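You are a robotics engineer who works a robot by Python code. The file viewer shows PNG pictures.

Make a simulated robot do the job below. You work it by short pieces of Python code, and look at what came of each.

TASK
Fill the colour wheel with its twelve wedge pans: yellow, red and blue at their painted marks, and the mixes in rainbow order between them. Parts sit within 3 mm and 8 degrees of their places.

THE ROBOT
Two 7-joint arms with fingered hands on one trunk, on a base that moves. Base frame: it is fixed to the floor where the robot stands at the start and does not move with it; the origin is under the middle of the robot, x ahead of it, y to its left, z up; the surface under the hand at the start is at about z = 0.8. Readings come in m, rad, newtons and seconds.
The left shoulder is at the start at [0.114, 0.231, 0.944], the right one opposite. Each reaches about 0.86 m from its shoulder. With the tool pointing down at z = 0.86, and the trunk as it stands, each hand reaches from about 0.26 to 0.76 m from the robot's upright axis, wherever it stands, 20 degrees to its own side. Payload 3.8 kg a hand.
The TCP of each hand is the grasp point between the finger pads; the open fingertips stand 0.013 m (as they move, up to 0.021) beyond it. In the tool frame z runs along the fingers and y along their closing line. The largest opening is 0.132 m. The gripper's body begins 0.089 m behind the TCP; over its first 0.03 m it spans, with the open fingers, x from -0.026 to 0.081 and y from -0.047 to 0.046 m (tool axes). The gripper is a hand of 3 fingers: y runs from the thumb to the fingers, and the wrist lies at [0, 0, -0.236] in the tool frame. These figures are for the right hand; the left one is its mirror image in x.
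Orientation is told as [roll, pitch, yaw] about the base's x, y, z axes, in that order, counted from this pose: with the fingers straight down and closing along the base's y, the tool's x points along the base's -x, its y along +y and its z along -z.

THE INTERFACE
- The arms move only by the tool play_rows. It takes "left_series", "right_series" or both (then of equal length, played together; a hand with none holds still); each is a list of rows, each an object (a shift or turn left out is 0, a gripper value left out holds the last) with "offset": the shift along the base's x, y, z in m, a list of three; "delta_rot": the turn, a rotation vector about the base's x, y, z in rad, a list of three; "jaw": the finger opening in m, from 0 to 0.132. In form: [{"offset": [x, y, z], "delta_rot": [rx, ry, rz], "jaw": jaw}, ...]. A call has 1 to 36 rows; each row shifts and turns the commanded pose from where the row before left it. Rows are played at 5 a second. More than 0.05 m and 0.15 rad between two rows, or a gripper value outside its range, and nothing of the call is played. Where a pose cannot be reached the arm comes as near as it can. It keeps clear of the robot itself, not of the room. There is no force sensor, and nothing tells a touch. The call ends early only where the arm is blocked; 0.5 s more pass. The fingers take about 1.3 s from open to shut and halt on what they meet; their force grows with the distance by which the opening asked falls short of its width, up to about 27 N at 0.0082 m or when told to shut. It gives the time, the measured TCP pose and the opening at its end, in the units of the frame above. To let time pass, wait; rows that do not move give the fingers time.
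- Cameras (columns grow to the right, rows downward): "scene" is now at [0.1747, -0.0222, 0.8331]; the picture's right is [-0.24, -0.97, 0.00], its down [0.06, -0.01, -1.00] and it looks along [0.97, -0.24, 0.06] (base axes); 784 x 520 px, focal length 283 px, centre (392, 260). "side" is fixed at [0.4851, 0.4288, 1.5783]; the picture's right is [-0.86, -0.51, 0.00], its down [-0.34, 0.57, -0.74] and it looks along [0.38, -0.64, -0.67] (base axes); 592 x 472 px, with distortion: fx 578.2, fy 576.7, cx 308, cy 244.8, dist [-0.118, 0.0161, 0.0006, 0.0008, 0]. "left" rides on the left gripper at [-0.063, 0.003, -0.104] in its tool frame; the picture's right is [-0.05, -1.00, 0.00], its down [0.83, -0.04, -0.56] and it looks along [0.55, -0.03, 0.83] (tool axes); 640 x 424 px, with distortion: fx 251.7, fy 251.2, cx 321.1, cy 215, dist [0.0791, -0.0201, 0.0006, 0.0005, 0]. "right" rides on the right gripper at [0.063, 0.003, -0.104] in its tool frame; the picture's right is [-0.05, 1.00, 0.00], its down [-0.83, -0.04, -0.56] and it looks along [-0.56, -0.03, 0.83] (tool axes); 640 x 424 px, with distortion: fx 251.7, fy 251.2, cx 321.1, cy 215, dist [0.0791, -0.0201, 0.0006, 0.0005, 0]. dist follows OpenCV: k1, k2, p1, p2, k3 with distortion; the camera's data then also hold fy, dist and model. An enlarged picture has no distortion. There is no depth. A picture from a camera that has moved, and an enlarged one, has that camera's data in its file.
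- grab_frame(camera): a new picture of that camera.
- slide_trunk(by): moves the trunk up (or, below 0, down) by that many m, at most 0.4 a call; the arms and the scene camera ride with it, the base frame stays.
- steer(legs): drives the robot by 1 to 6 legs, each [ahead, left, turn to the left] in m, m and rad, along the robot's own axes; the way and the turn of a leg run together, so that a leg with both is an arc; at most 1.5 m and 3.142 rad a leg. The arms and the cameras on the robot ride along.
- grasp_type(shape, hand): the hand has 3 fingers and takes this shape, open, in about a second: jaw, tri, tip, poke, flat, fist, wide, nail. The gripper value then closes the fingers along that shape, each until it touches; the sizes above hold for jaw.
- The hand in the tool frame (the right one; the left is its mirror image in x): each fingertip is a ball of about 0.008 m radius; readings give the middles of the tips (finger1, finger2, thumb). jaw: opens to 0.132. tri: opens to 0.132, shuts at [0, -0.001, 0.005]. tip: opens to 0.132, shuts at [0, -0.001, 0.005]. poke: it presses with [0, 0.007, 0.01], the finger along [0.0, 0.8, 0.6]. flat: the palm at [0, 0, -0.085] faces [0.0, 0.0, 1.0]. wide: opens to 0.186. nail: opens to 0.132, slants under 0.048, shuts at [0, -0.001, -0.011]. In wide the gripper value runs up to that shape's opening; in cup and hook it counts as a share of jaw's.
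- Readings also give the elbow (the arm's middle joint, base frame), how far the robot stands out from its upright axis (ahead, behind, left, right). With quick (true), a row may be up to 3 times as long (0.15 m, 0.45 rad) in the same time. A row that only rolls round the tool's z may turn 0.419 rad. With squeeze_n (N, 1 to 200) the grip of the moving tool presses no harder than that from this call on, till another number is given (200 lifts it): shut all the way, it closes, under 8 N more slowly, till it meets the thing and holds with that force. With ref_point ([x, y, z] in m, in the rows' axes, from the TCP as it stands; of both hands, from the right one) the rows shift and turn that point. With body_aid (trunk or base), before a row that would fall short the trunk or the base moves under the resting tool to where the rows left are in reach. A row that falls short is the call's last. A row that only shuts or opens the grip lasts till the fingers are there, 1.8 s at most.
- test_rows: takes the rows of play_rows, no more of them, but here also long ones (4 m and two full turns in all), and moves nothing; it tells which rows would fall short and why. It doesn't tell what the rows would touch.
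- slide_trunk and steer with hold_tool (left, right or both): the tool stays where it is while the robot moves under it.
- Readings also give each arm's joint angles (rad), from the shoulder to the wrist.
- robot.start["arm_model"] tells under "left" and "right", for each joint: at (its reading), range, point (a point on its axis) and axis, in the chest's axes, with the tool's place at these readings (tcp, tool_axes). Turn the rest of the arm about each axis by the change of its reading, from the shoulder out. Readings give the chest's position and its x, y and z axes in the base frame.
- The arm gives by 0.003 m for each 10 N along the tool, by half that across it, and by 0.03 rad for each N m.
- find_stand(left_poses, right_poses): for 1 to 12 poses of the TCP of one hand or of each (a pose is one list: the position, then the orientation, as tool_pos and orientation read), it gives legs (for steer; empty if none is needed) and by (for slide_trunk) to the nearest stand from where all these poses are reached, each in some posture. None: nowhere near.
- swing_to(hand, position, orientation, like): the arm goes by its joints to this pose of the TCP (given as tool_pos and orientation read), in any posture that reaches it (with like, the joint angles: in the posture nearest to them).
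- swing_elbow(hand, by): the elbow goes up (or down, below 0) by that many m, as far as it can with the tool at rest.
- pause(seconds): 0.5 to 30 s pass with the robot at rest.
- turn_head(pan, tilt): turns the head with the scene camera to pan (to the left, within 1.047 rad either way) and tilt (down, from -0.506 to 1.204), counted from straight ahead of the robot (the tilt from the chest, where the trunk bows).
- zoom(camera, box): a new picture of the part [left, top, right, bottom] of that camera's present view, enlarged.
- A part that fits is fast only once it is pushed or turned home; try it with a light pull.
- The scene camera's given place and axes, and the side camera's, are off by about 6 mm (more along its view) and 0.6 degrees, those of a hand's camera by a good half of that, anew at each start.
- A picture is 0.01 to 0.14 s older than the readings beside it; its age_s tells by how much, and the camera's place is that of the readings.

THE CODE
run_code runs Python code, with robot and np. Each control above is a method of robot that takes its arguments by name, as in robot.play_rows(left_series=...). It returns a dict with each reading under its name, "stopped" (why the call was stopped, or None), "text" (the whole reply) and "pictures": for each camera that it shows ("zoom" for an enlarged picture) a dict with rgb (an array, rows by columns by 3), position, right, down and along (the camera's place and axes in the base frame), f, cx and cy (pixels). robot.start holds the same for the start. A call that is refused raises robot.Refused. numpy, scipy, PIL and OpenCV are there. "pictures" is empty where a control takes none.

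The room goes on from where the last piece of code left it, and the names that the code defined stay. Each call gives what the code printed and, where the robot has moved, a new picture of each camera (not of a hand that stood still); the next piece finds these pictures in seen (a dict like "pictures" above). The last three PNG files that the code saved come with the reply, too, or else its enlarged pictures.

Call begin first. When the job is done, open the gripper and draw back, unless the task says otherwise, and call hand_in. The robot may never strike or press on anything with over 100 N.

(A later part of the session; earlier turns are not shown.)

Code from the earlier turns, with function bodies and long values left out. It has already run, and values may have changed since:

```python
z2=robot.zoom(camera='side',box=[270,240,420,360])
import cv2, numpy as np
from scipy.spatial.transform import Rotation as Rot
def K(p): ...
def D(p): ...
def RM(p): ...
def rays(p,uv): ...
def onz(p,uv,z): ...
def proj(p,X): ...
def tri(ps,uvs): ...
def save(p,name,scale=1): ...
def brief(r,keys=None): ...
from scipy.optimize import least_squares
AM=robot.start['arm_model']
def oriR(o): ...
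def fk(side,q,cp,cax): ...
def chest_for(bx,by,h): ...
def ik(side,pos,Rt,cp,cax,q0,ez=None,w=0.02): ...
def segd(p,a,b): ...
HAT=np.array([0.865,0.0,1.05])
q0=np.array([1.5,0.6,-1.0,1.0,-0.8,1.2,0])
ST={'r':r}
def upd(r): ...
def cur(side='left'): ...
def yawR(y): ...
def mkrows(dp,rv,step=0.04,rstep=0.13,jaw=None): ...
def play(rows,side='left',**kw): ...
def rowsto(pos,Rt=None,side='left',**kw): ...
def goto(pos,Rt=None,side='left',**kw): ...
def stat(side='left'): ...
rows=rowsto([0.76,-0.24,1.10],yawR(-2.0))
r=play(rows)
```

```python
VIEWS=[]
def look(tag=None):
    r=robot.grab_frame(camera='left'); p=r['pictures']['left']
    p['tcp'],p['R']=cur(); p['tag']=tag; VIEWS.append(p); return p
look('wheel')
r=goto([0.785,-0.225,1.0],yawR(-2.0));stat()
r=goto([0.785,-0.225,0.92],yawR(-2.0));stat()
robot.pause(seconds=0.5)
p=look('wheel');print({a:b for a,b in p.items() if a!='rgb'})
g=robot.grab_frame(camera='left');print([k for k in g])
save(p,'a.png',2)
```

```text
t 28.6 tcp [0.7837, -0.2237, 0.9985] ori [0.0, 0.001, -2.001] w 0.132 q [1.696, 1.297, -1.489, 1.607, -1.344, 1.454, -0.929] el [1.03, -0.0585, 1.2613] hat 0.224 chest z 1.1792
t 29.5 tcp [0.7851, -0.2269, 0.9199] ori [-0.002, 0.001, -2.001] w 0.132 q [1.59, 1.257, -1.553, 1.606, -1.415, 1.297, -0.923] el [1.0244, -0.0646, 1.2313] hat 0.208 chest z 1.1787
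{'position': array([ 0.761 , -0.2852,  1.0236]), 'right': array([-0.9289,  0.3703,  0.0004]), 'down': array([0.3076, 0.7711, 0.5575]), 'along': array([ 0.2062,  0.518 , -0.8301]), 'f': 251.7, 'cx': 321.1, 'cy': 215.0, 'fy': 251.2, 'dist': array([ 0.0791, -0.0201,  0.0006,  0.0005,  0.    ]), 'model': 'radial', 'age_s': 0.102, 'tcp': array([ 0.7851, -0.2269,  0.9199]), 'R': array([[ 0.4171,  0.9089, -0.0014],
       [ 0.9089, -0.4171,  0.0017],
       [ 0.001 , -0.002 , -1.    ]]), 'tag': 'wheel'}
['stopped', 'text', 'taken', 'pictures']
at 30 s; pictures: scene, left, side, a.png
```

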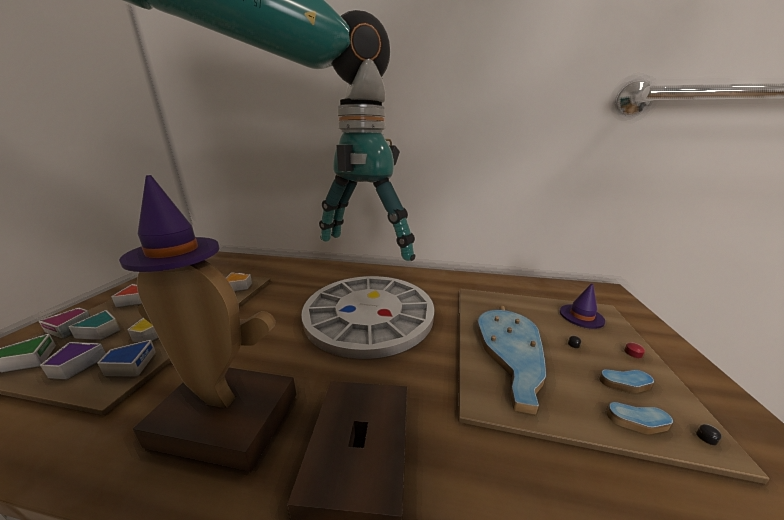

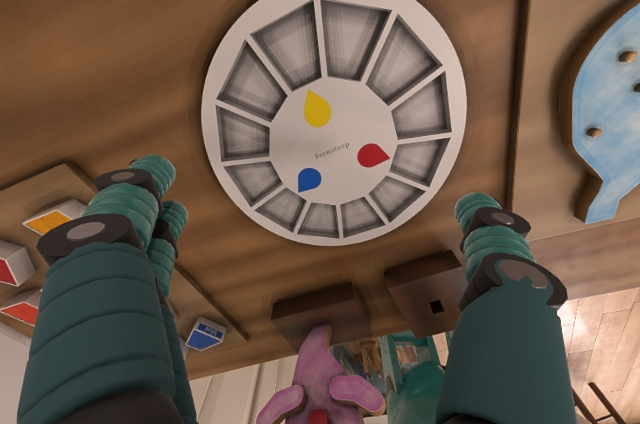

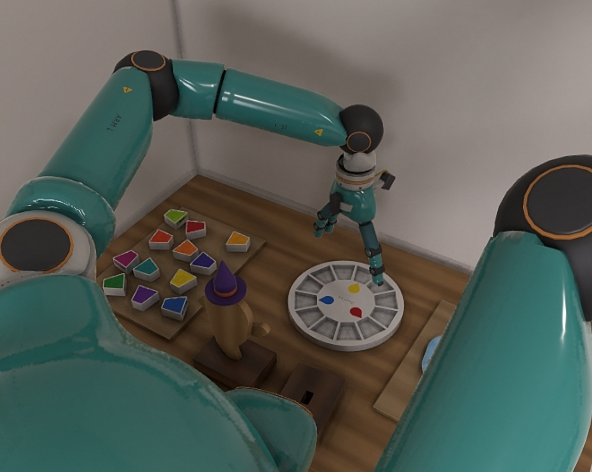

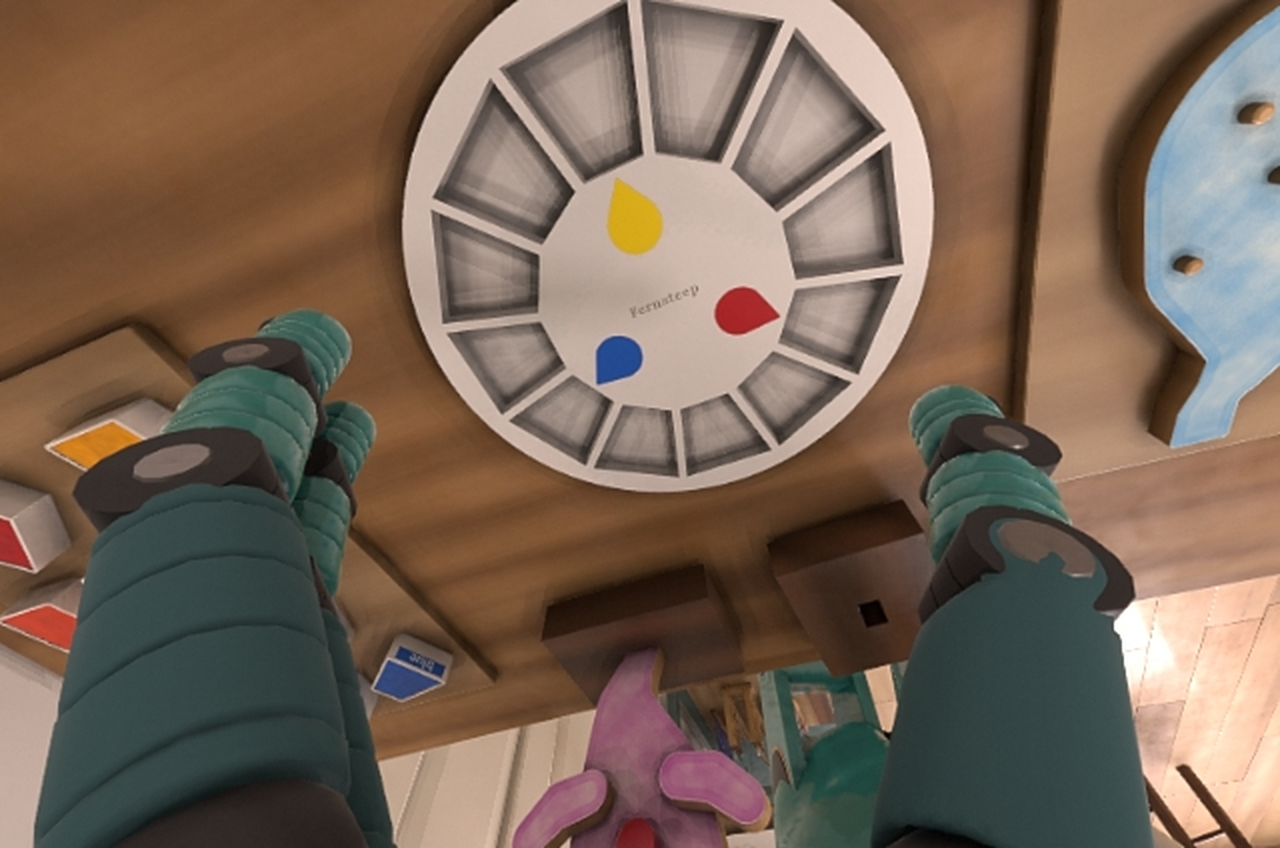

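```python
def wrap(a): return (a+np.pi)%(2*np.pi)-np.pi
YAW={'y':-2.0}   # unwrapped yaw of the left tool
def curyaw():
    y=ST['r']['left_orientation'][2]; YAW['y']=YAW['y']+wrap(y-YAW['y']); return YAW['y']
def rows_y(pos,yaw,step=0.04,rstep=0.13,jaw=None):
    p,Rc=cur(); dy=yaw-curyaw()
    tilt=Rot.from_matrix(yawR(curyaw())@Rc.T).as_rotvec()
    rows=mkrows(np.array(pos)-p,np.array([0,0,dy]),step,rstep,jaw)
    if np.linalg.norm(tilt)>0.003:
        rows[0]['delta_rot']=[float(a) for a in (Rot.from_rotvec(rows[0]['delta_rot'])*Rot.from_rotvec(tilt)).as_rotvec()]
    return rows,yaw
def go(pos,yaw=None,**kw):
    if yaw is None: yaw=curyaw()
    rows,y=rows_y(pos,yaw,**kw); r=play(rows); YAW['y']=yaw; curyaw(); return r
def settle(t=0.5): return upd(robot.pause(seconds=t))
def zoomat(X,half,p=None,tag=None,cam='left'):
    if p is None: p=robot.grab_frame(camera=cam)['pictures'][cam]
    H,W=p['rgb'].shape[:2]
    c=proj(p,X)[0]; hw=half*W/H
    l=np.clip(c[0]-hw,0,W-2*hw);t=np.clip(c[1]-half,0,H-2*half)
    z=robot.zoom(camera=cam,box=[int(l),int(t),int(l+2*hw),int(t+2*half)])['pictures']['zoom']
    if cam=='left': z['tcp'],z['R']=cur()
    z['tag']=tag; return z
WC=np.array([0.789,-0.2125,0.816])
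CAL=[]
for yaw,z,off in [(-2.0,0.90,0.0),(-3.5,0.90,0.0),(-2.0,0.86,0.0),(-0.5,0.90,0.0),(1.0,0.90,0.0),(1.0,0.86,0.0),(1.0,0.96,-0.04),(-1.0,0.86,-0.02)]:
    xt=yawR(yaw)[:,0]
    go(np.array([WC[0],WC[1],z])+off*xt,yaw); settle(); stat()
    p=look('wheel'); CAL.append(p)
print(z2['pictures']['zoom']['rgb'].shape)
ims=[c['rgb'] for c in CAL]
save(np.vstack([np.hstack(ims[i:i+2]) for i in range(0,8,2)]),'a.png')
```

```text
t 31.1 tcp [0.7902, -0.2107, 0.8994] ori [-0.002, 0.001, -2.001] w 0.132 q [1.553, 1.272, -1.564, 1.669, -1.45, 1.251, -0.878] el [1.0337, -0.0604, 1.2264] hat 0.197 chest z 1.1787
t 34.3 tcp [0.7888, -0.2127, 0.9025] ori [-0.001, 0.002, 2.786] w 0.132 q [1.517, 1.269, -1.503, 1.669, -1.475, 1.281, -2.368] el [1.0336, -0.066, 1.2198] hat 0.195 chest z 1.1786
t 37.8 tcp [0.7902, -0.2122, 0.8591] ori [0.002, 0.002, -2.0] w 0.132 q [1.485, 1.223, -1.58, 1.63, -1.496, 1.185, -0.873] el [1.0274, -0.0687, 1.2067] hat 0.179 chest z 1.179
t 41.0 tcp [0.7875, -0.2123, 0.8997] ori [-0.002, 0.0, -0.504] w 0.132 q [1.569, 1.269, -1.585, 1.667, -1.445, 1.237, 0.621] el [1.0275, -0.0631, 1.227] hat 0.197 chest z 1.1787
t 44.2 tcp [0.7878, -0.2122, 0.8987] ori [-0.005, 0.002, 1.004] w 0.132 q [1.625, 1.269, -1.663, 1.674, -1.422, 1.204, 2.131] el [1.03, -0.0642, 1.2364] hat 0.199 chest z 1.1785
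t 45.3 tcp [0.7894, -0.2129, 0.8623] ori [0.008, 0.001, 0.998] w 0.132 q [1.555, 1.232, -1.674, 1.637, -1.454, 1.134, 2.115] el [1.0243, -0.0669, 1.2178] hat 0.183 chest z 1.1772
t 46.8 tcp [0.8117, -0.1797, 0.9584] ori [0.001, -0.003, 0.997] w 0.132 q [1.717, 1.424, -1.632, 1.85, -1.374, 1.304, 2.159] el [1.0666, -0.0378, 1.2677] hat 0.187 chest z 1.1769
t 51.1 tcp [0.7997, -0.2284, 0.8601] ori [-0.006, 0.007, -0.994] w 0.132 q [1.496, 1.234, -1.604, 1.576, -1.459, 1.166, 0.061] el [1.0286, -0.0683, 1.2084] hat 0.186 chest z 1.1768
(476, 592, 3)
at 51 s; pictures: scene, left, side, a.png
```

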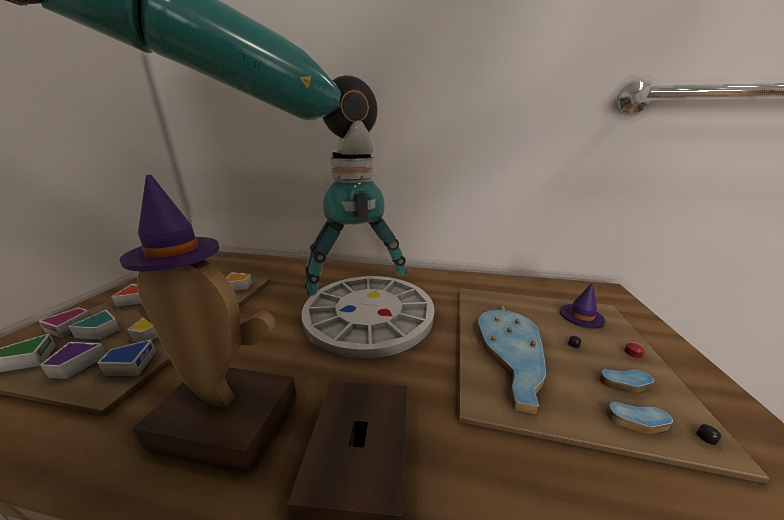

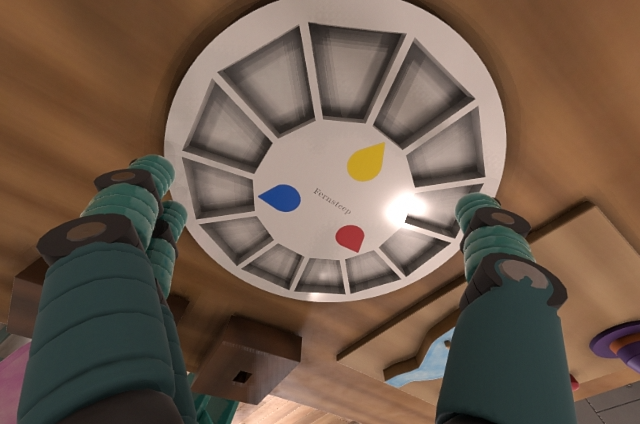

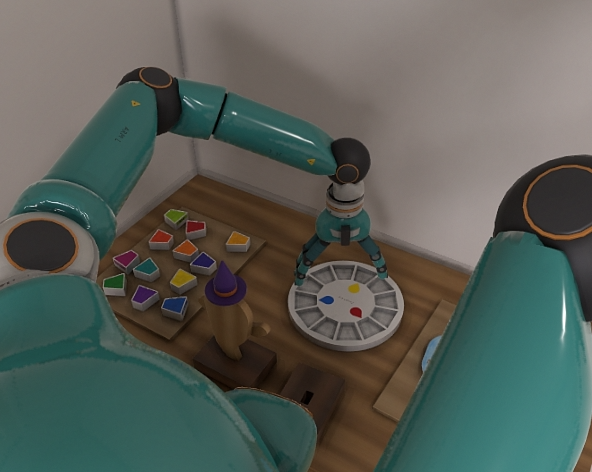

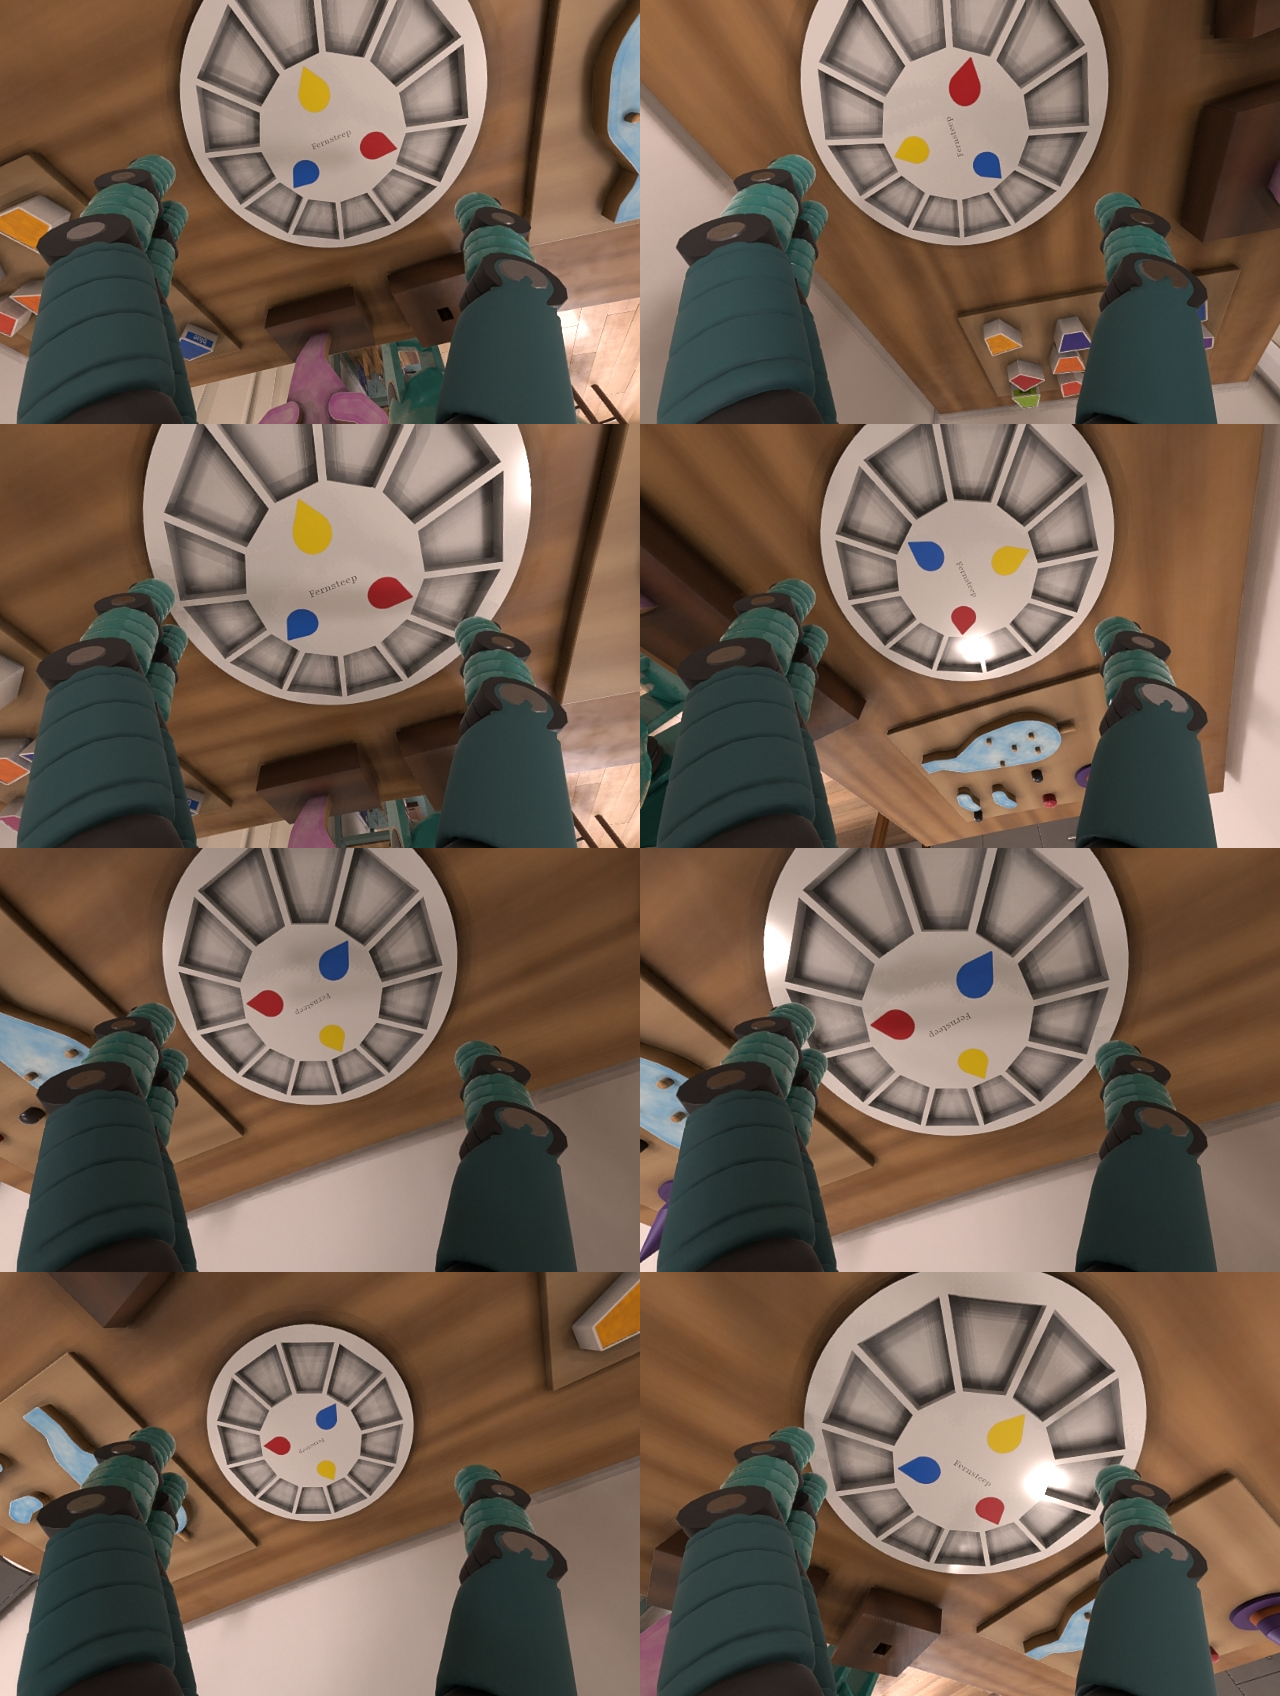

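```python
from scipy import ndimage as ndi
CC=np.zeros(6)
def corr(p,c=None,extra=None):
    c=CC if c is None else c
    R=RM(p); U,_,Vt=np.linalg.svd(R); R=U@Vt
    pos=np.array(p['position'])+R@c[:3]; R=R@Rot.from_rotvec(c[3:]).as_matrix()
    if extra is not None:
        pos=pos+extra[:3]; R=Rot.from_rotvec(extra[3:]).as_matrix()@R
    q=dict(p); q['position']=pos; q['right'],q['down'],q['along']=R.T; return q
def marks(p):
    hsv=cv2.cvtColor(p['rgb'],cv2.COLOR_RGB2HSV).astype(int);H,S,V=hsv[...,0],hsv[...,1],hsv[...,2]
    ys,xs=np.mgrid[:H.shape[0],:H.shape[1]]
    X=onz(p,np.c_[xs.ravel(),ys.ravel()],0.816).reshape(*H.shape,3)
    near=np.linalg.norm(X[...,:2]-WC[:2],axis=2)<0.05
    out={}
    for n,m in dict(y=(H>18)&(H<35)&(S>130),r=((H<6)|(H>170))&(S>120),b=(H>100)&(H<125)&(S>100)).items():
        m=m&near; w=np.linalg.norm(X[m]-p['position'],axis=1)**3
        c=(X[m]*w[:,None]).sum(0)/w.sum(); out[n]=proj(p,c)[0]
    return out
MK=[marks(p) for p in CAL]
def f(x):
    e=[]
    for p,m in zip(CAL,MK):
        q=corr(p,x[:6])
        for i,n in enumerate('yrb'):
            a=x[9]-i*2*np.pi/3
            e+=list(proj(q,[x[6]+x[10]*np.cos(a),x[7]+x[10]*np.sin(a),x[8]])[0]-m[n])
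    return np.r_[e,x[:3]/0.004*0.5,x[3:6]/0.006*0.5]
o=least_squares(f,np.r_[np.zeros(6),WC,-1.57,0.033],x_scale=0.001);print(o.x,np.std(o.fun[:-6]));print(o.fun.round(1))
CC=o.x[:6].copy();WP=o.x[6:].copy()
def ortho(p,c,z,half,res=0.00025,ang=0):
    n=int(2*half/res); g=(np.arange(n)-n/2+0.5)*res
    gx,gy=np.meshgrid(g,-g)
    X=np.c_[c[0]+(np.cos(ang)*gx-np.sin(ang)*gy).ravel(),c[1]+(np.sin(ang)*gx+np.cos(ang)*gy).ravel(),np.full(n*n,z)]
    cc=(X-p['position'])@RM(p); x=cc[:,0]/cc[:,2];y=cc[:,1]/cc[:,2];k=D(p);r2=x*x+y*y
    s_=1+k[0]*r2+k[1]*r2*r2
    u=(x*s_+2*k[2]*x*y+k[3]*(r2+2*x*x))*p['f']+p['cx'];v=(y*s_+k[2]*(r2+2*y*y)+2*k[3]*x*y)*p.get('fy',p['f'])+p['cy']
    bad=(cc[:,2]<=0)|(r2>3); u[bad]=-9;v[bad]=-9
    return cv2.remap(np.ascontiguousarray(p['rgb']),u.reshape(n,n).astype(np.float32),v.reshape(n,n).astype(np.float32),cv2.INTER_CUBIC)
save(ortho(corr(CAL[7]),WP[:2],WP[2],0.12),'a.png')
```

```text
[ 0.0024  0.002   0.0006  0.0096 -0.0087 -0.0023  0.7801 -0.2137  0.8181 -1.5633  0.0329] 0.7315516578973901
[ 0.  -0.1  0.9 -0.6  0.  -1.   1.3  0.4  1.2 -0.3  0.3  0.4 -1.   1.5 -0.3  0.4 -0.6 -0.9 -1.1 -0.7 -0.2  0.5  0.6 -0.8  0.1 -0.  -1.3  0.1 -0.2  0.8  1.
 -0.1 -1.3  0.1  0.6  0.8 -0.2  0.  -1.  -0.1 -0.5  0.3 -0.3 -0.5  1.1  0.6  1.  -1.1  0.3  0.2  0.1  0.8 -0.7 -0.2]
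at 51 s; pictures: a.png
```

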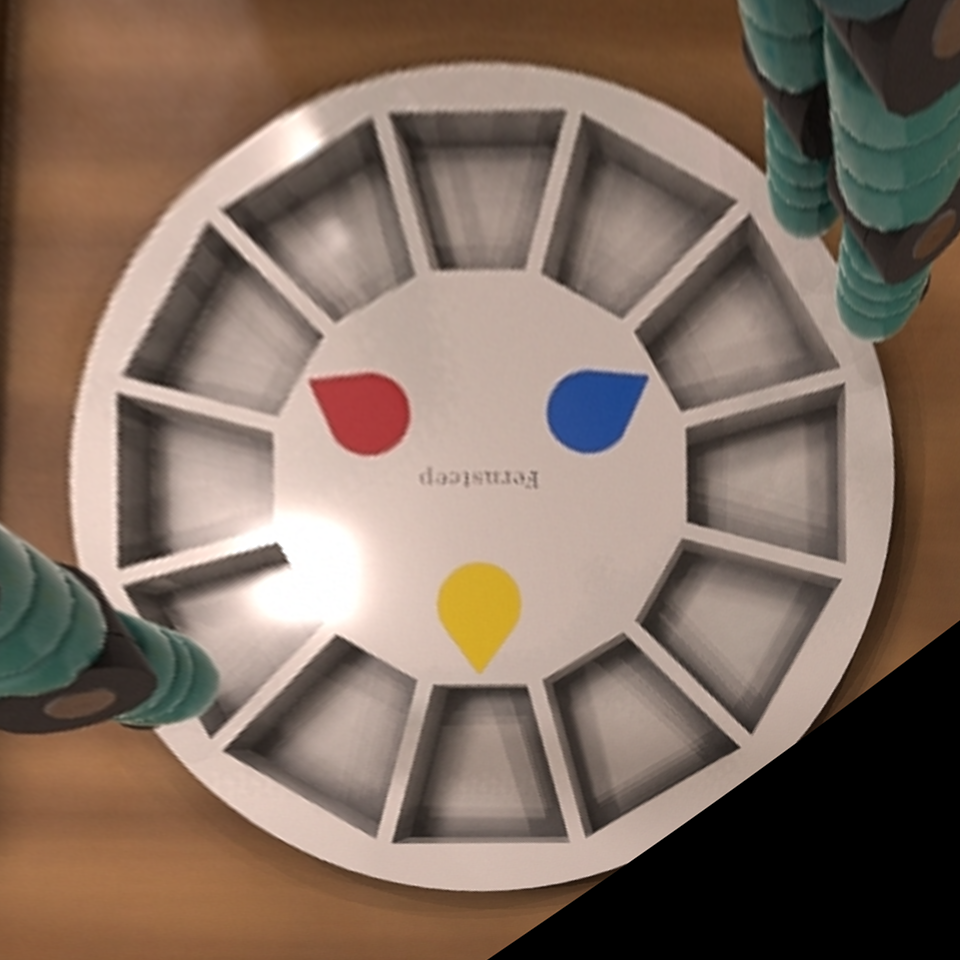

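```python
T15=np.tan(np.pi/12);C15=np.cos(np.pi/12)
def well_poly(a,b,w):  # local: u radial, v tangential, ccw
    return np.array([[a,-(a*T15-w/C15)],[b,-(b*T15-w/C15)],[b,b*T15-w/C15],[a,a*T15-w/C15]])
def R2(a): return np.array([[np.cos(a),-np.sin(a)],[np.sin(a),np.cos(a)]])
US=np.linspace(0.2,0.8,5)
def wheel_pts(W,ks=range(12)):
    cx,cy,z,ph,a,b,w=W[:7]; pl=well_poly(a,b,w); pts=[];nn=[]
    for k in ks:
        Q=pl@R2(ph+k*np.pi/6).T+[cx,cy]
        for i in range(4):
            A,B=Q[i],Q[(i+1)%4]; t=(B-A)/np.linalg.norm(B-A); n=np.array([t[1],-t[0]])
            for u in US: pts.append([*(A+u*(B-A)),z]);nn.append([*n,0])
    return np.array(pts),np.array(nn)
def fingermask(p):
    hsv=cv2.cvtColor(p['rgb'],cv2.COLOR_RGB2HSV)
    return hsv[...,1]>70
def find_edges(p,X,N,rng=0.0015,sign=1,thr=12,maskf=fingermask,chan=None):
    g=(p['rgb'].astype(float).mean(2) if chan is None else chan)
    ss=np.linspace(-rng,rng,31)
    uv=proj(p,(X[:,None,:]+ss[None,:,None]*N[:,None,:]).reshape(-1,3)).reshape(len(X),31,2)
    H,Wd=g.shape
    ok=((uv[...,0]>1)&(uv[...,0]<Wd-2)&(uv[...,1]>1)&(uv[...,1]<H-2)).all(1)
    val=ndi.map_coordinates(ndi.gaussian_filter(g,0.6),[uv[...,1],uv[...,0]],order=3,mode='nearest')
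    if maskf is not None:
        mk=ndi.map_coordinates(maskf(p).astype(float),[uv[...,1],uv[...,0]],order=0,mode='nearest'); ok&=mk.sum(1)==0
    d=sign*np.gradient(val,axis=1); j=d.argmax(1); ok&=(j>1)&(j<29)
    j=np.clip(j,1,29);i=np.arange(len(X))
    den=d[i,j-1]-2*d[i,j]+d[i,j+1]; fr=np.clip(0.5*(d[i,j-1]-d[i,j+1])/np.where(np.abs(den)<1e-9,-1e-9,den),-1,1)
    sm=ss[j]+fr*(ss[1]-ss[0])
    pxl=np.linalg.norm(uv[:,1]-uv[:,0],axis=1)
    ok&=d[i,j]/pxl>thr
    return proj(p,X+sm[:,None]*N),ok
W=np.array([WP[0],WP[1],WP[2],WP[3],0.0519,0.0914,0.0021])
EX=np.zeros((len(CAL),6))
for it in range(3):
    X,N=wheel_pts(W)
    obs=[find_edges(corr(p,CC,EX[i]),X,N,thr=8) for i,p in enumerate(CAL)]
    def f(x):
        X,N=wheel_pts(x[6:13]);e=[]
        ex=x[13:].reshape(-1,6)
        for i,p in enumerate(CAL):
            uv,ok=obs[i];q=corr(p,x[:6],ex[i])
            Y=onz(q,uv[ok],x[8]); e.append(((Y-X[ok])*N[ok]).sum(1)/0.0003)
        return np.r_[np.concatenate(e),x[:3]/0.004,x[3:6]/0.006,(ex[:,:3]/0.0004).ravel(),(ex[:,3:]/0.0015).ravel()]
    o=least_squares(f,np.r_[CC,W,EX.ravel()],x_scale=0.001,loss='soft_l1',max_nfev=15)
    CC=o.x[:6];W=o.x[6:13];EX=o.x[13:].reshape(-1,6)
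    print([int(ob[1].sum()) for ob in obs],np.median(np.abs(o.fun))*0.3,CC,W)
print(EX*1000)
```

```text
[198, 204, 189, 197, 207, 188, 219, 214] 0.05810905876308885 [ 0.0008  0.0011  0.0005  0.0025 -0.0005  0.0026] [ 0.7798 -0.2137  0.8201 -1.564   0.0514  0.0907  0.0021]
[203, 212, 196, 202, 211, 203, 216, 218] 0.057009460745560445 [ 0.0008  0.0012  0.0005  0.0026 -0.0005  0.0026] [ 0.7798 -0.2137  0.8202 -1.564   0.0513  0.0906  0.0021]
[202, 212, 196, 203, 211, 203, 216, 218] 0.056698452129164724 [ 0.0008  0.0012  0.0005  0.0026 -0.0005  0.0026] [ 0.7798 -0.2137  0.8202 -1.564   0.0513  0.0906  0.0021]
[[-0.2542 -0.7095  0.2227 -0.1115  0.3566 -0.0248]
 [ 0.3695  0.1769 -0.3232  0.3556 -0.077  -1.9252]
 [ 0.422   0.5407 -0.5538 -0.4531 -0.0283 -1.1796]
 [ 0.355   0.0046 -0.9562 -0.0721  0.3402 -1.1176]
 [-0.2093  0.1677  0.6024 -0.2907  1.1758  0.6381]
 [ 0.2124 -0.4393  1.2026 -0.2387 -0.4509  1.5686]
 [-0.9359  0.3176 -0.4097  0.8357  0.8556  0.1554]
 [-0.314  -0.3143  0.5501 -0.5222  0.3611  1.525 ]]
at 51 s; pictures: none, as the robot has not moved
```

```python
go([0.82,-0.25,0.95],-1.57);stat()
go([0.98,-0.25,0.96],-1.57);stat()
go([1.09,-0.23,0.96],-1.57);settle();stat()
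TR=[look('tray')]
save(ortho(corr(TR[0]),[1.11,-0.14],0.828,0.16,res=0.0003),'a.png')
```

```text
t 52.7 tcp [0.8199, -0.2482, 0.9496] ori [0.001, -0.006, -1.577] w 0.132 q [1.625, 1.325, -1.548, 1.548, -1.375, 1.346, -0.614] el [1.0433, -0.0585, 1.2473] hat 0.218 chest z 1.1766
t 54.1 tcp [0.9821, -0.2509, 0.9608] ori [-0.001, 0.001, -1.569] w 0.132 q [1.504, 1.641, -1.517, 1.531, -1.318, 1.346, -0.962] el [1.1236, 0.0041, 1.2586] hat 0.250 chest z 1.1766
t 55.6 tcp [1.089, -0.2292, 0.9593] ori [0.0, 0.001, -1.569] w 0.132 q [1.396, 1.824, -1.525, 1.485, -1.253, 1.299, -1.222] el [1.1613, 0.0519, 1.265] hat 0.264 chest z 1.1766
at 56 s; pictures: scene, left, side, a.png
```

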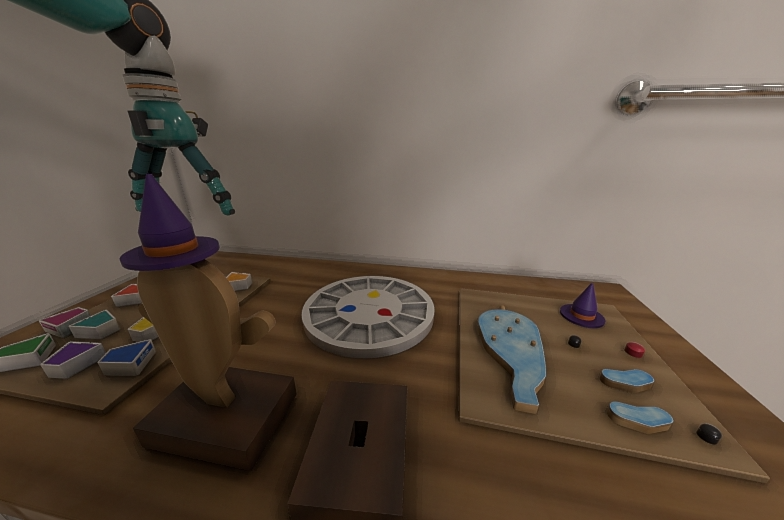

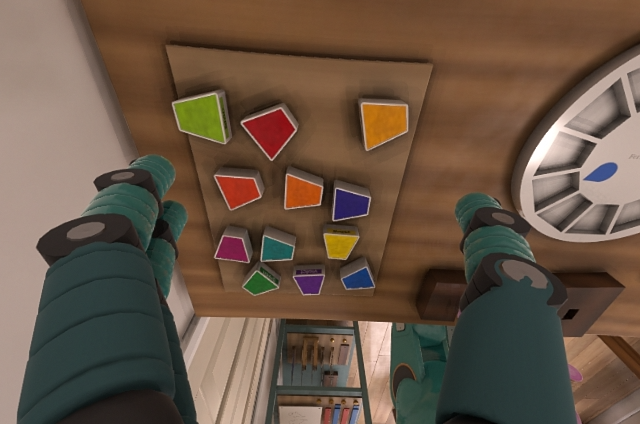

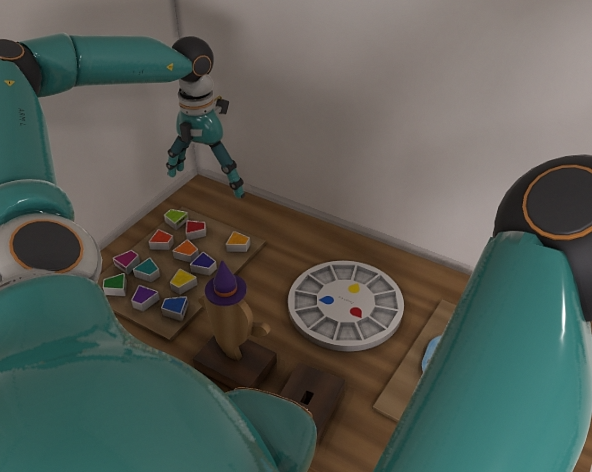

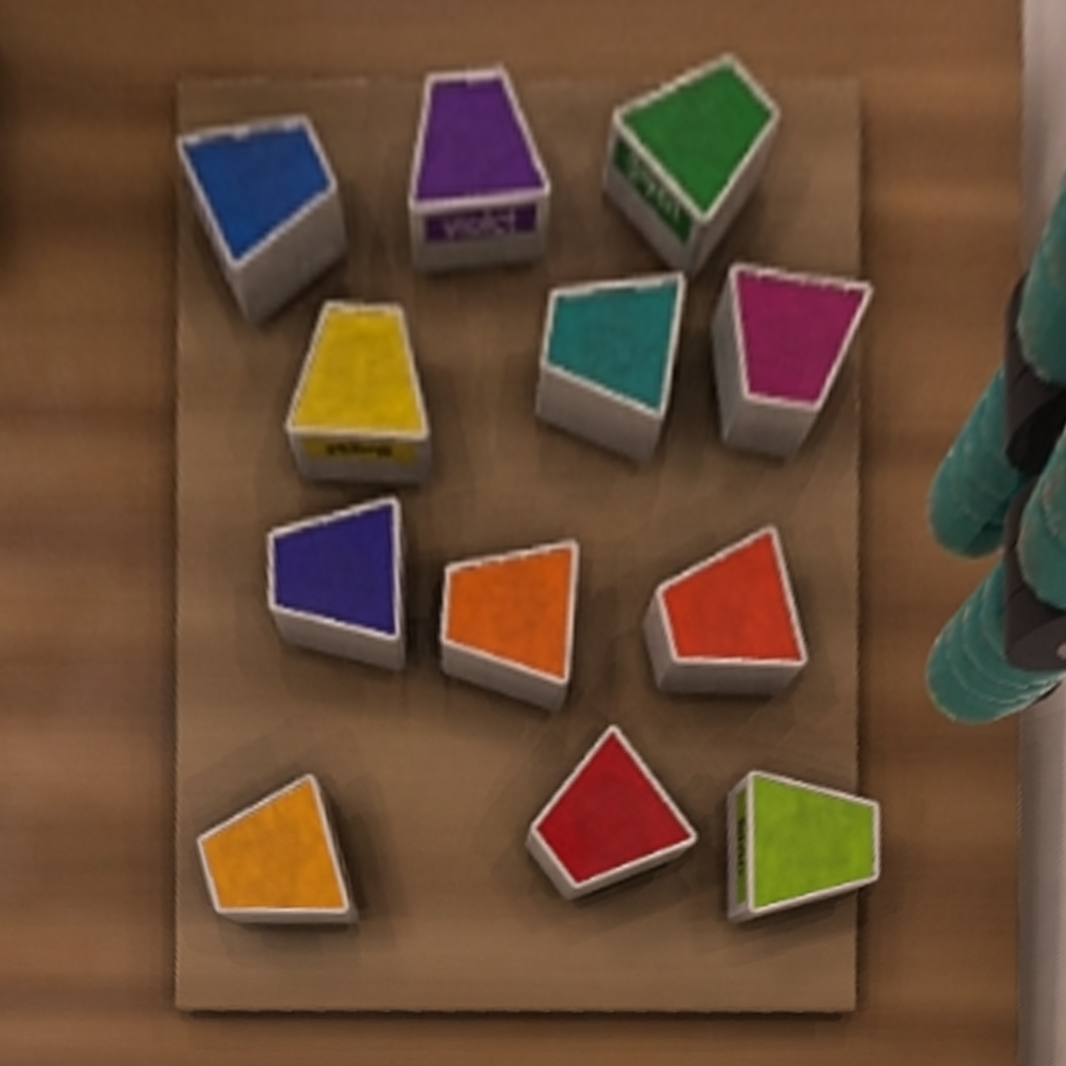

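```python
for pos,yaw in [((1.10,-0.17,0.92),-1.57),((1.11,-0.08,0.92),-1.57),((1.11,-0.08,0.92),1.45),((1.10,-0.17,0.91),1.45)]:
    go(pos,yaw);settle();stat();TR.append(look('tray'))
    if ST['r']['left_elbow'][0]>1.215: print('elbow near');break
ims=[c['rgb'] for c in TR[1:]]
save(np.vstack([np.hstack(ims[i:i+2]) for i in range(0,len(ims)-1,2)]),'a.png')
```

```text
t 56.9 tcp [1.1002, -0.1716, 0.9203] ori [0.001, 0.0, -1.569] w 0.132 q [1.293, 1.958, -1.576, 1.723, -1.272, 1.121, -1.168] el [1.1792, 0.0896, 1.2773] hat 0.269 chest z 1.1769
t 58.5 tcp [1.11, -0.0814, 0.9186] ori [0.001, 0.0, -1.569] w 0.132 q [1.312, 2.21, -1.686, 2.046, -1.346, 1.023, -1.112] el [1.1977, 0.1626, 1.302] hat 0.258 chest z 1.178
t 64.1 tcp [1.1094, -0.078, 0.9214] ori [0.0, 0.002, 1.449] w 0.132 q [1.187, 2.215, -1.588, 2.058, -1.318, 0.988, 1.902] el [1.1947, 0.1607, 1.3126] hat 0.257 chest z 1.1776
t 65.7 tcp [1.0986, -0.1699, 0.9115] ori [0.0, 0.004, 1.449] w 0.132 q [1.19, 1.948, -1.506, 1.73, -1.276, 1.086, 1.859] el [1.1791, 0.0859, 1.2811] hat 0.270 chest z 1.1776
at 66 s; pictures: scene, left, side, a.png
```

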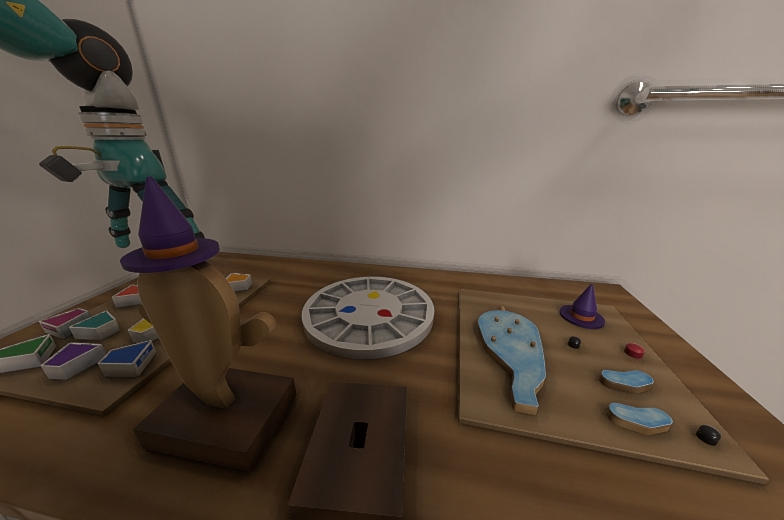

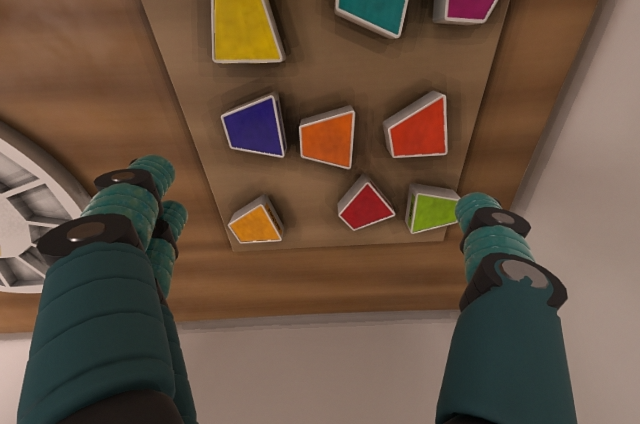

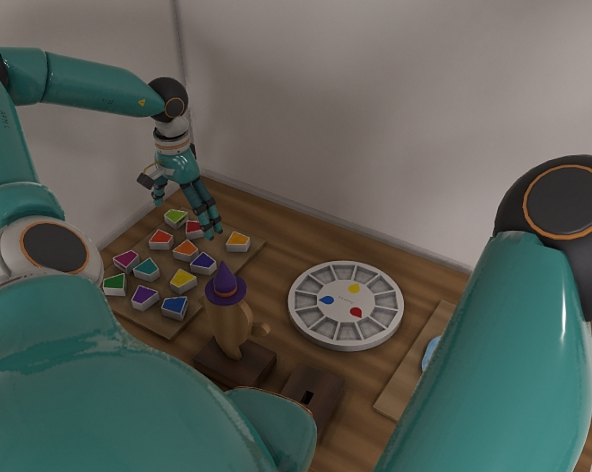

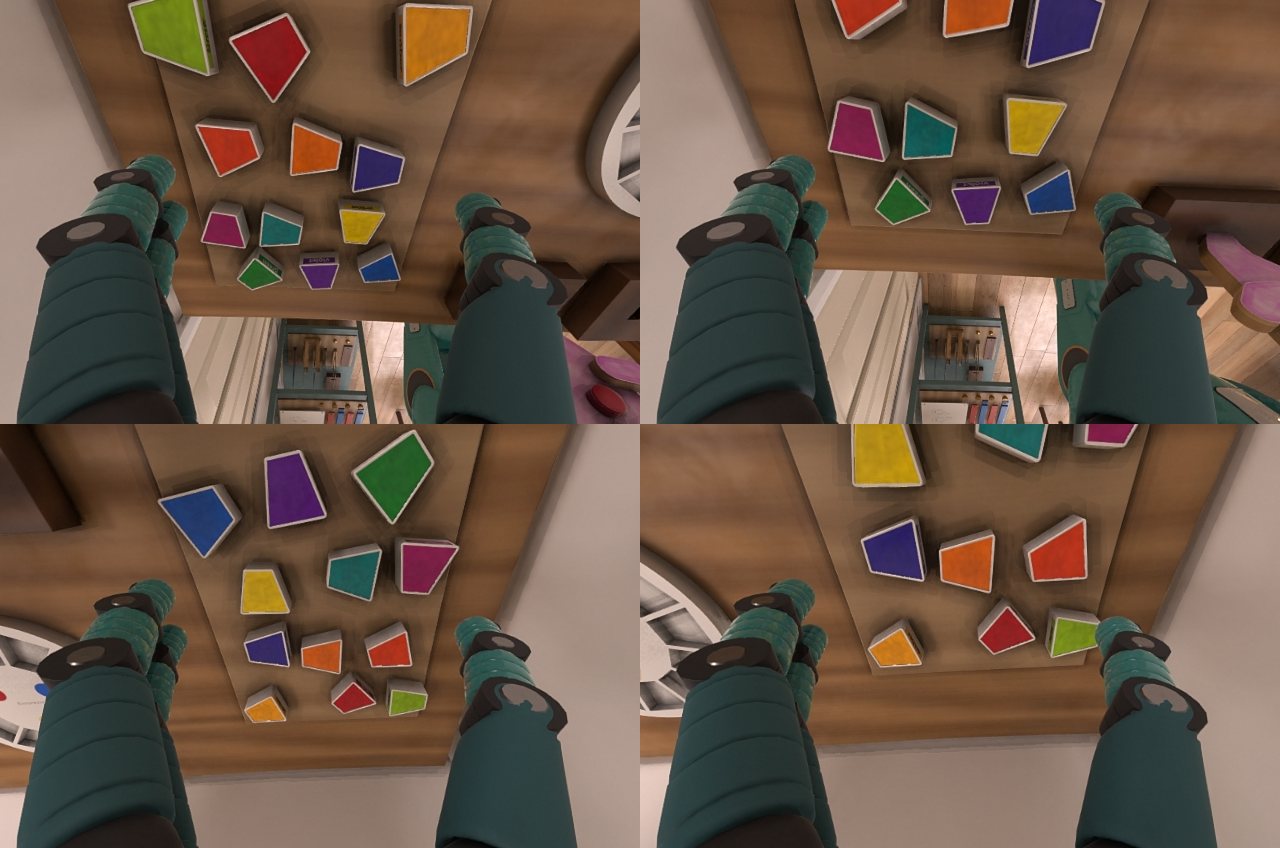

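```python
init=dict(blue=((208,205),(321,154)),violet=((480,198),(465,71)),green=((657,173),(755,84)),yellow=((358,435),(364,304)),teal=((673,344),(545,326)),magenta=((801,275),(781,403)),indigo=((400,568),(270,572)),orange=((572,611),(444,604)),vermilion=((790,595),(663,628)),red=((655,782),(552,860)),lime=((748,842),(878,840)),amber=((331,843),(207,876)))
o2w=lambda uv:np.array([1.11+(uv[0]-533)*0.0003,-0.14-(uv[1]-533)*0.0003])
PAN={}
for n,(a,b) in init.items():
    A,B=o2w(a),o2w(b);PAN[n]=np.array([*(A+B)/2,np.arctan2(*(A-B)[::-1])])
def pan_poly(L,hm): return np.array([[-L/2,-(hm-L/2*T15)],[L/2,-(hm+L/2*T15)],[L/2,hm+L/2*T15],[-L/2,hm-L/2*T15]])
def poly_pts(pl,us=np.linspace(0.15,0.85,8)):
    pts=[];nn=[]
    for i in range(4):
        A,B=pl[i],pl[(i+1)%4]; t=(B-A)/np.linalg.norm(B-A); n=np.array([t[1],-t[0]])
        for u in us: pts.append([*(A+u*(B-A)),0]);nn.append([*n,0])
    return np.array(pts),np.array(nn)
def Rz(a): return Rot.from_euler('z',a).as_matrix()
def pan_pts(pose,z,L,hm):
    X,N=poly_pts(pan_poly(L,hm));R=Rz(pose[2]);return X@R.T+[pose[0],pose[1],z],N@R.T
# height from centroids of the paint
def paint_centroid(p,n,z):
    q=corr(p); c=PAN[n]; im=ortho(q,c[:2],z,0.035,res=0.0005).astype(float)
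    uv=proj(q,[*c[:2],z])[0]
    if not(40<uv[0]<600 and 40<uv[1]<390): return None
    ch=im/(im.sum(2,keepdims=True)+1); ref=np.median(ch[62:78,62:78].reshape(-1,3),0)
    lab,_=ndi.label(np.linalg.norm(ch-ref,axis=2)<0.07); m=lab==lab[70,70]
    yy,xx=np.nonzero(m); 
    if not 3000<len(xx)<5500: return None
    return proj(q,[c[0]+(xx.mean()-69.5)*0.0005,c[1]-(yy.mean()-69.5)*0.0005,z])[0]
for n in PAN:
    ob=[(corr(p),paint_centroid(p,n,0.828)) for p in TR];ob=[o for o in ob if o[1] is not None]
    if len(ob)>1: print(n,PAN[n],tri(*zip(*ob)))
```

```text
blue [ 1.0295 -0.034  -2.7176] (array([ 1.0283, -0.0389,  0.8309]), [0.0004, 0.001, 0.0, 0.0012])
violet [ 1.0918 -0.0205 -1.4532] (array([ 1.0922, -0.028 ,  0.8316]), [0.0004, 0.0009, 0.0003, 0.0012])
green [ 1.1619 -0.0187 -2.4043] (array([ 1.1594, -0.0243,  0.8312]), [0.0006, 0.0007, 0.0007, 0.0008])
yellow [ 1.0584 -0.091  -1.6166] (array([ 1.0588, -0.0962,  0.8312]), [0.0003, 0.0008, 0.0001, 0.0009])
teal [ 1.1328 -0.0806 -0.1397] (array([ 1.1345, -0.0853,  0.8311]), [0.0003, 0.0011, 0.0006, 0.0007])
magenta [ 1.1874 -0.0818  1.4158] (array([ 1.1862, -0.0835,  0.831 ]), [0.0004, 0.0007, 0.0006, 0.0009])
indigo [ 1.0506 -0.1511  0.0308] (array([ 1.0529, -0.1534,  0.8311]), [0.0002, 0.0009, 0.0008, 0.0003])
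orange [ 1.1025 -0.1623 -0.0546] (array([ 1.1043, -0.1649,  0.831 ]), [0.0002, 0.001, 0.0009, 0.0002])
vermilion [ 1.1681 -0.1636  0.2542] (array([ 1.1691, -0.1646,  0.8309]), [0.0002, 0.001, 0.0009, 0.0003])
red [ 1.1312 -0.2264  0.6481] (array([ 1.1324, -0.226 ,  0.8308]), [0.0007, 0.0011, 0.0006, 0.0001])
lime [ 1.194  -0.2324 -3.1262] (array([ 1.1909, -0.2336,  0.8306]), [0.0002, 0.0007, 0.0009])
amber [ 1.0308 -0.2379  0.2601] (array([ 1.0336, -0.2382,  0.8306]), [0.0001, 0.0009, 0.0007, 0.0004])
at 66 s; pictures: none, as the robot has not moved
```

```python
for n in PAN:
    ob=[(corr(p),paint_centroid(p,n,0.831)) for p in TR];ob=[o for o in ob if o[1] is not None]
    c=tri(*zip(*ob))[0]; PAN[n][:2]=c[:2]-0.0017*np.array([np.cos(PAN[n][2]),np.sin(PAN[n][2])])
NAMES=list(PAN)
def minch(p): return p['rgb'].min(2).astype(float)
def tealmask(p):
    m=np.zeros(p['rgb'].shape[:2],np.uint8)
    cv2.fillPoly(m,[np.array([(0,424),(30,240),(95,170),(150,148),(182,165),(192,220),(185,330),(200,424)]),np.array([(432,424),(455,310),(450,200),(480,186),(535,220),(572,290),(580,424)])],1)
    return m>0
PD=np.array([0.831,0.035,0.0142]);EXT=np.zeros((len(TR),6))
X,N=wheel_pts(W)
obsW=[find_edges(corr(p,CC,EX[i]),X,N,thr=8) for i,p in enumerate(CAL)]
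for it in range(3):
    XN=[pan_pts(PAN[n],*PD) for n in NAMES];X=np.vstack([a for a,b in XN]);N=np.vstack([b for a,b in XN])
    obs=[find_edges(corr(p,CC,EXT[i]),X,N,rng=[0.0025,0.0015,0.0015][it],thr=10,maskf=tealmask,chan=minch(p)) for i,p in enumerate(TR)]
    def f(x):
        cc=x[:6];w=x[6:13];pd=x[13:16];pp=x[16:52].reshape(12,3);ex=x[52:].reshape(-1,6);e=[]
        XN=[pan_pts(a,*pd) for a in pp];X=np.vstack([a for a,b in XN]);N=np.vstack([b for a,b in XN])
        for i,p in enumerate(TR):
            uv,ok=obs[i];Y=onz(corr(p,cc,ex[i]),uv[ok],pd[0]); e.append(((Y-X[ok])*N[ok]).sum(1)/0.0005)
        X,N=wheel_pts(w)
        for i,p in enumerate(CAL):
            uv,ok=obsW[i];Y=onz(corr(p,cc,ex[len(TR)+i]),uv[ok],w[2]); e.append(((Y-X[ok])*N[ok]).sum(1)/0.0003)
        return np.r_[np.concatenate(e),x[:3]/0.004,x[3:6]/0.006,(ex[:,:3]/0.0005).ravel(),(ex[:,3:]/0.0015).ravel()]
    o=least_squares(f,np.r_[CC,W,PD,np.array([PAN[n] for n in NAMES]).ravel(),EXT.ravel(),EX.ravel()],x_scale=0.001,loss='soft_l1',max_nfev=6)
    x=o.x;CC=x[:6];W=x[6:13];PD=x[13:16];ex=x[52:].reshape(-1,6);EXT=ex[:len(TR)];EX=ex[len(TR):]
    for n,a in zip(NAMES,x[16:52].reshape(12,3)):PAN[n]=a.copy()
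    print([int(ob[1].sum()) for ob in obs],np.median(np.abs(o.fun)),CC,W,PD)
print(ex*1000)
for n in NAMES: print(n,PAN[n])
def overlay(p,polys,col=(0,255,255),scale=1):
    im=np.ascontiguousarray(p['rgb']).copy()
    if scale!=1: im=cv2.resize(im,None,fx=scale,fy=scale,interpolation=cv2.INTER_CUBIC)
    for Q in polys:
        uv=(proj(p,Q)+0.5)*scale-0.5; cv2.polylines(im,[np.round(uv*16).astype(np.int32)],True,col,1,cv2.LINE_AA,4)
    return im
def pan3(pose,z,L,hm): return np.c_[pan_poly(L,hm)@R2(pose[2]).T+pose[:2],np.full(4,z)]
z=zoomat([*PAN['orange'][:2],0.825],50);zc=corr(z,CC,EXT[-1])
save(zc,'a.png',2)
save(overlay(zc,[pan3(PAN[n],*PD) for n in NAMES],scale=2),'b.png')
ZO=zc
```

```text
[384, 376, 239, 384, 221] 0.3121448664868798 [ 0.0006  0.0012  0.0004  0.0025 -0.0003  0.0023] [ 0.7798 -0.2137  0.8202 -1.5637  0.0514  0.0907  0.0021] [0.8308 0.0352 0.0143]
[384, 375, 240, 384, 224] 0.23926120809799792 [ 0.0005  0.001   0.0005  0.0023 -0.0001  0.0019] [ 0.7798 -0.2137  0.8201 -1.5632  0.0513  0.0907  0.0021] [0.8311 0.0352 0.0147]
[384, 377, 240, 384, 223] 0.2184238799799344 [ 0.0006  0.001   0.0006  0.0022 -0.0006  0.0026] [ 0.7799 -0.2136  0.82   -1.5639  0.0513  0.0906  0.0021] [0.8312 0.0351 0.0147]
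[[-0.1522  0.1757 -1.0363  0.8122  0.1515 -0.2811]
 [ 0.6245  0.088  -0.2961  0.4932 -0.8922 -0.0815]
 [ 0.1945 -0.4556  0.7334  0.3277 -0.5816 -0.539 ]
 [-0.6464 -0.133  -0.0166  0.335  -0.1792 -0.0207]
 [-0.0306  0.2353  0.3921 -0.1363 -0.5522  0.3615]
 [-0.4184 -0.4905  0.2163 -0.1544  0.4131  0.0537]
 [ 0.5573  0.4574 -0.3259  0.4588  0.0795 -1.8308]
 [ 0.2809  0.7952 -0.5578 -0.6536  0.1448 -1.0699]
 [ 0.2482 -0.0925 -0.9748 -0.205   0.3599 -1.0129]
 [-0.0553  0.0788  0.6143 -0.2291  0.7983  0.7959]
 [ 0.4193 -0.5758  1.2066  0.0244 -0.5922  1.6455]
 [-0.7674  0.2819 -0.4367  0.7267  0.6138  0.316 ]
 [-0.5368 -0.3134  0.5531 -0.6998  0.1685  1.588 ]]
blue [ 1.0303 -0.0382 -2.7213]
violet [ 1.0922 -0.0261 -1.4616]
green [ 1.1608 -0.023  -2.4193]
yellow [ 1.0588 -0.0944 -1.6204]
teal [ 1.1326 -0.085  -0.1473]
magenta [ 1.186  -0.0855  1.4187]
indigo [ 1.0512 -0.1533  0.0115]
orange [ 1.1025 -0.1647 -0.0689]
vermilion [ 1.1672 -0.165   0.2363]
red [ 1.1307 -0.2269  0.6376]
lime [ 1.1924 -0.2332 -3.1351]
amber [ 1.0319 -0.2384  0.2629]
at 66 s; pictures: a.png, b.png
```

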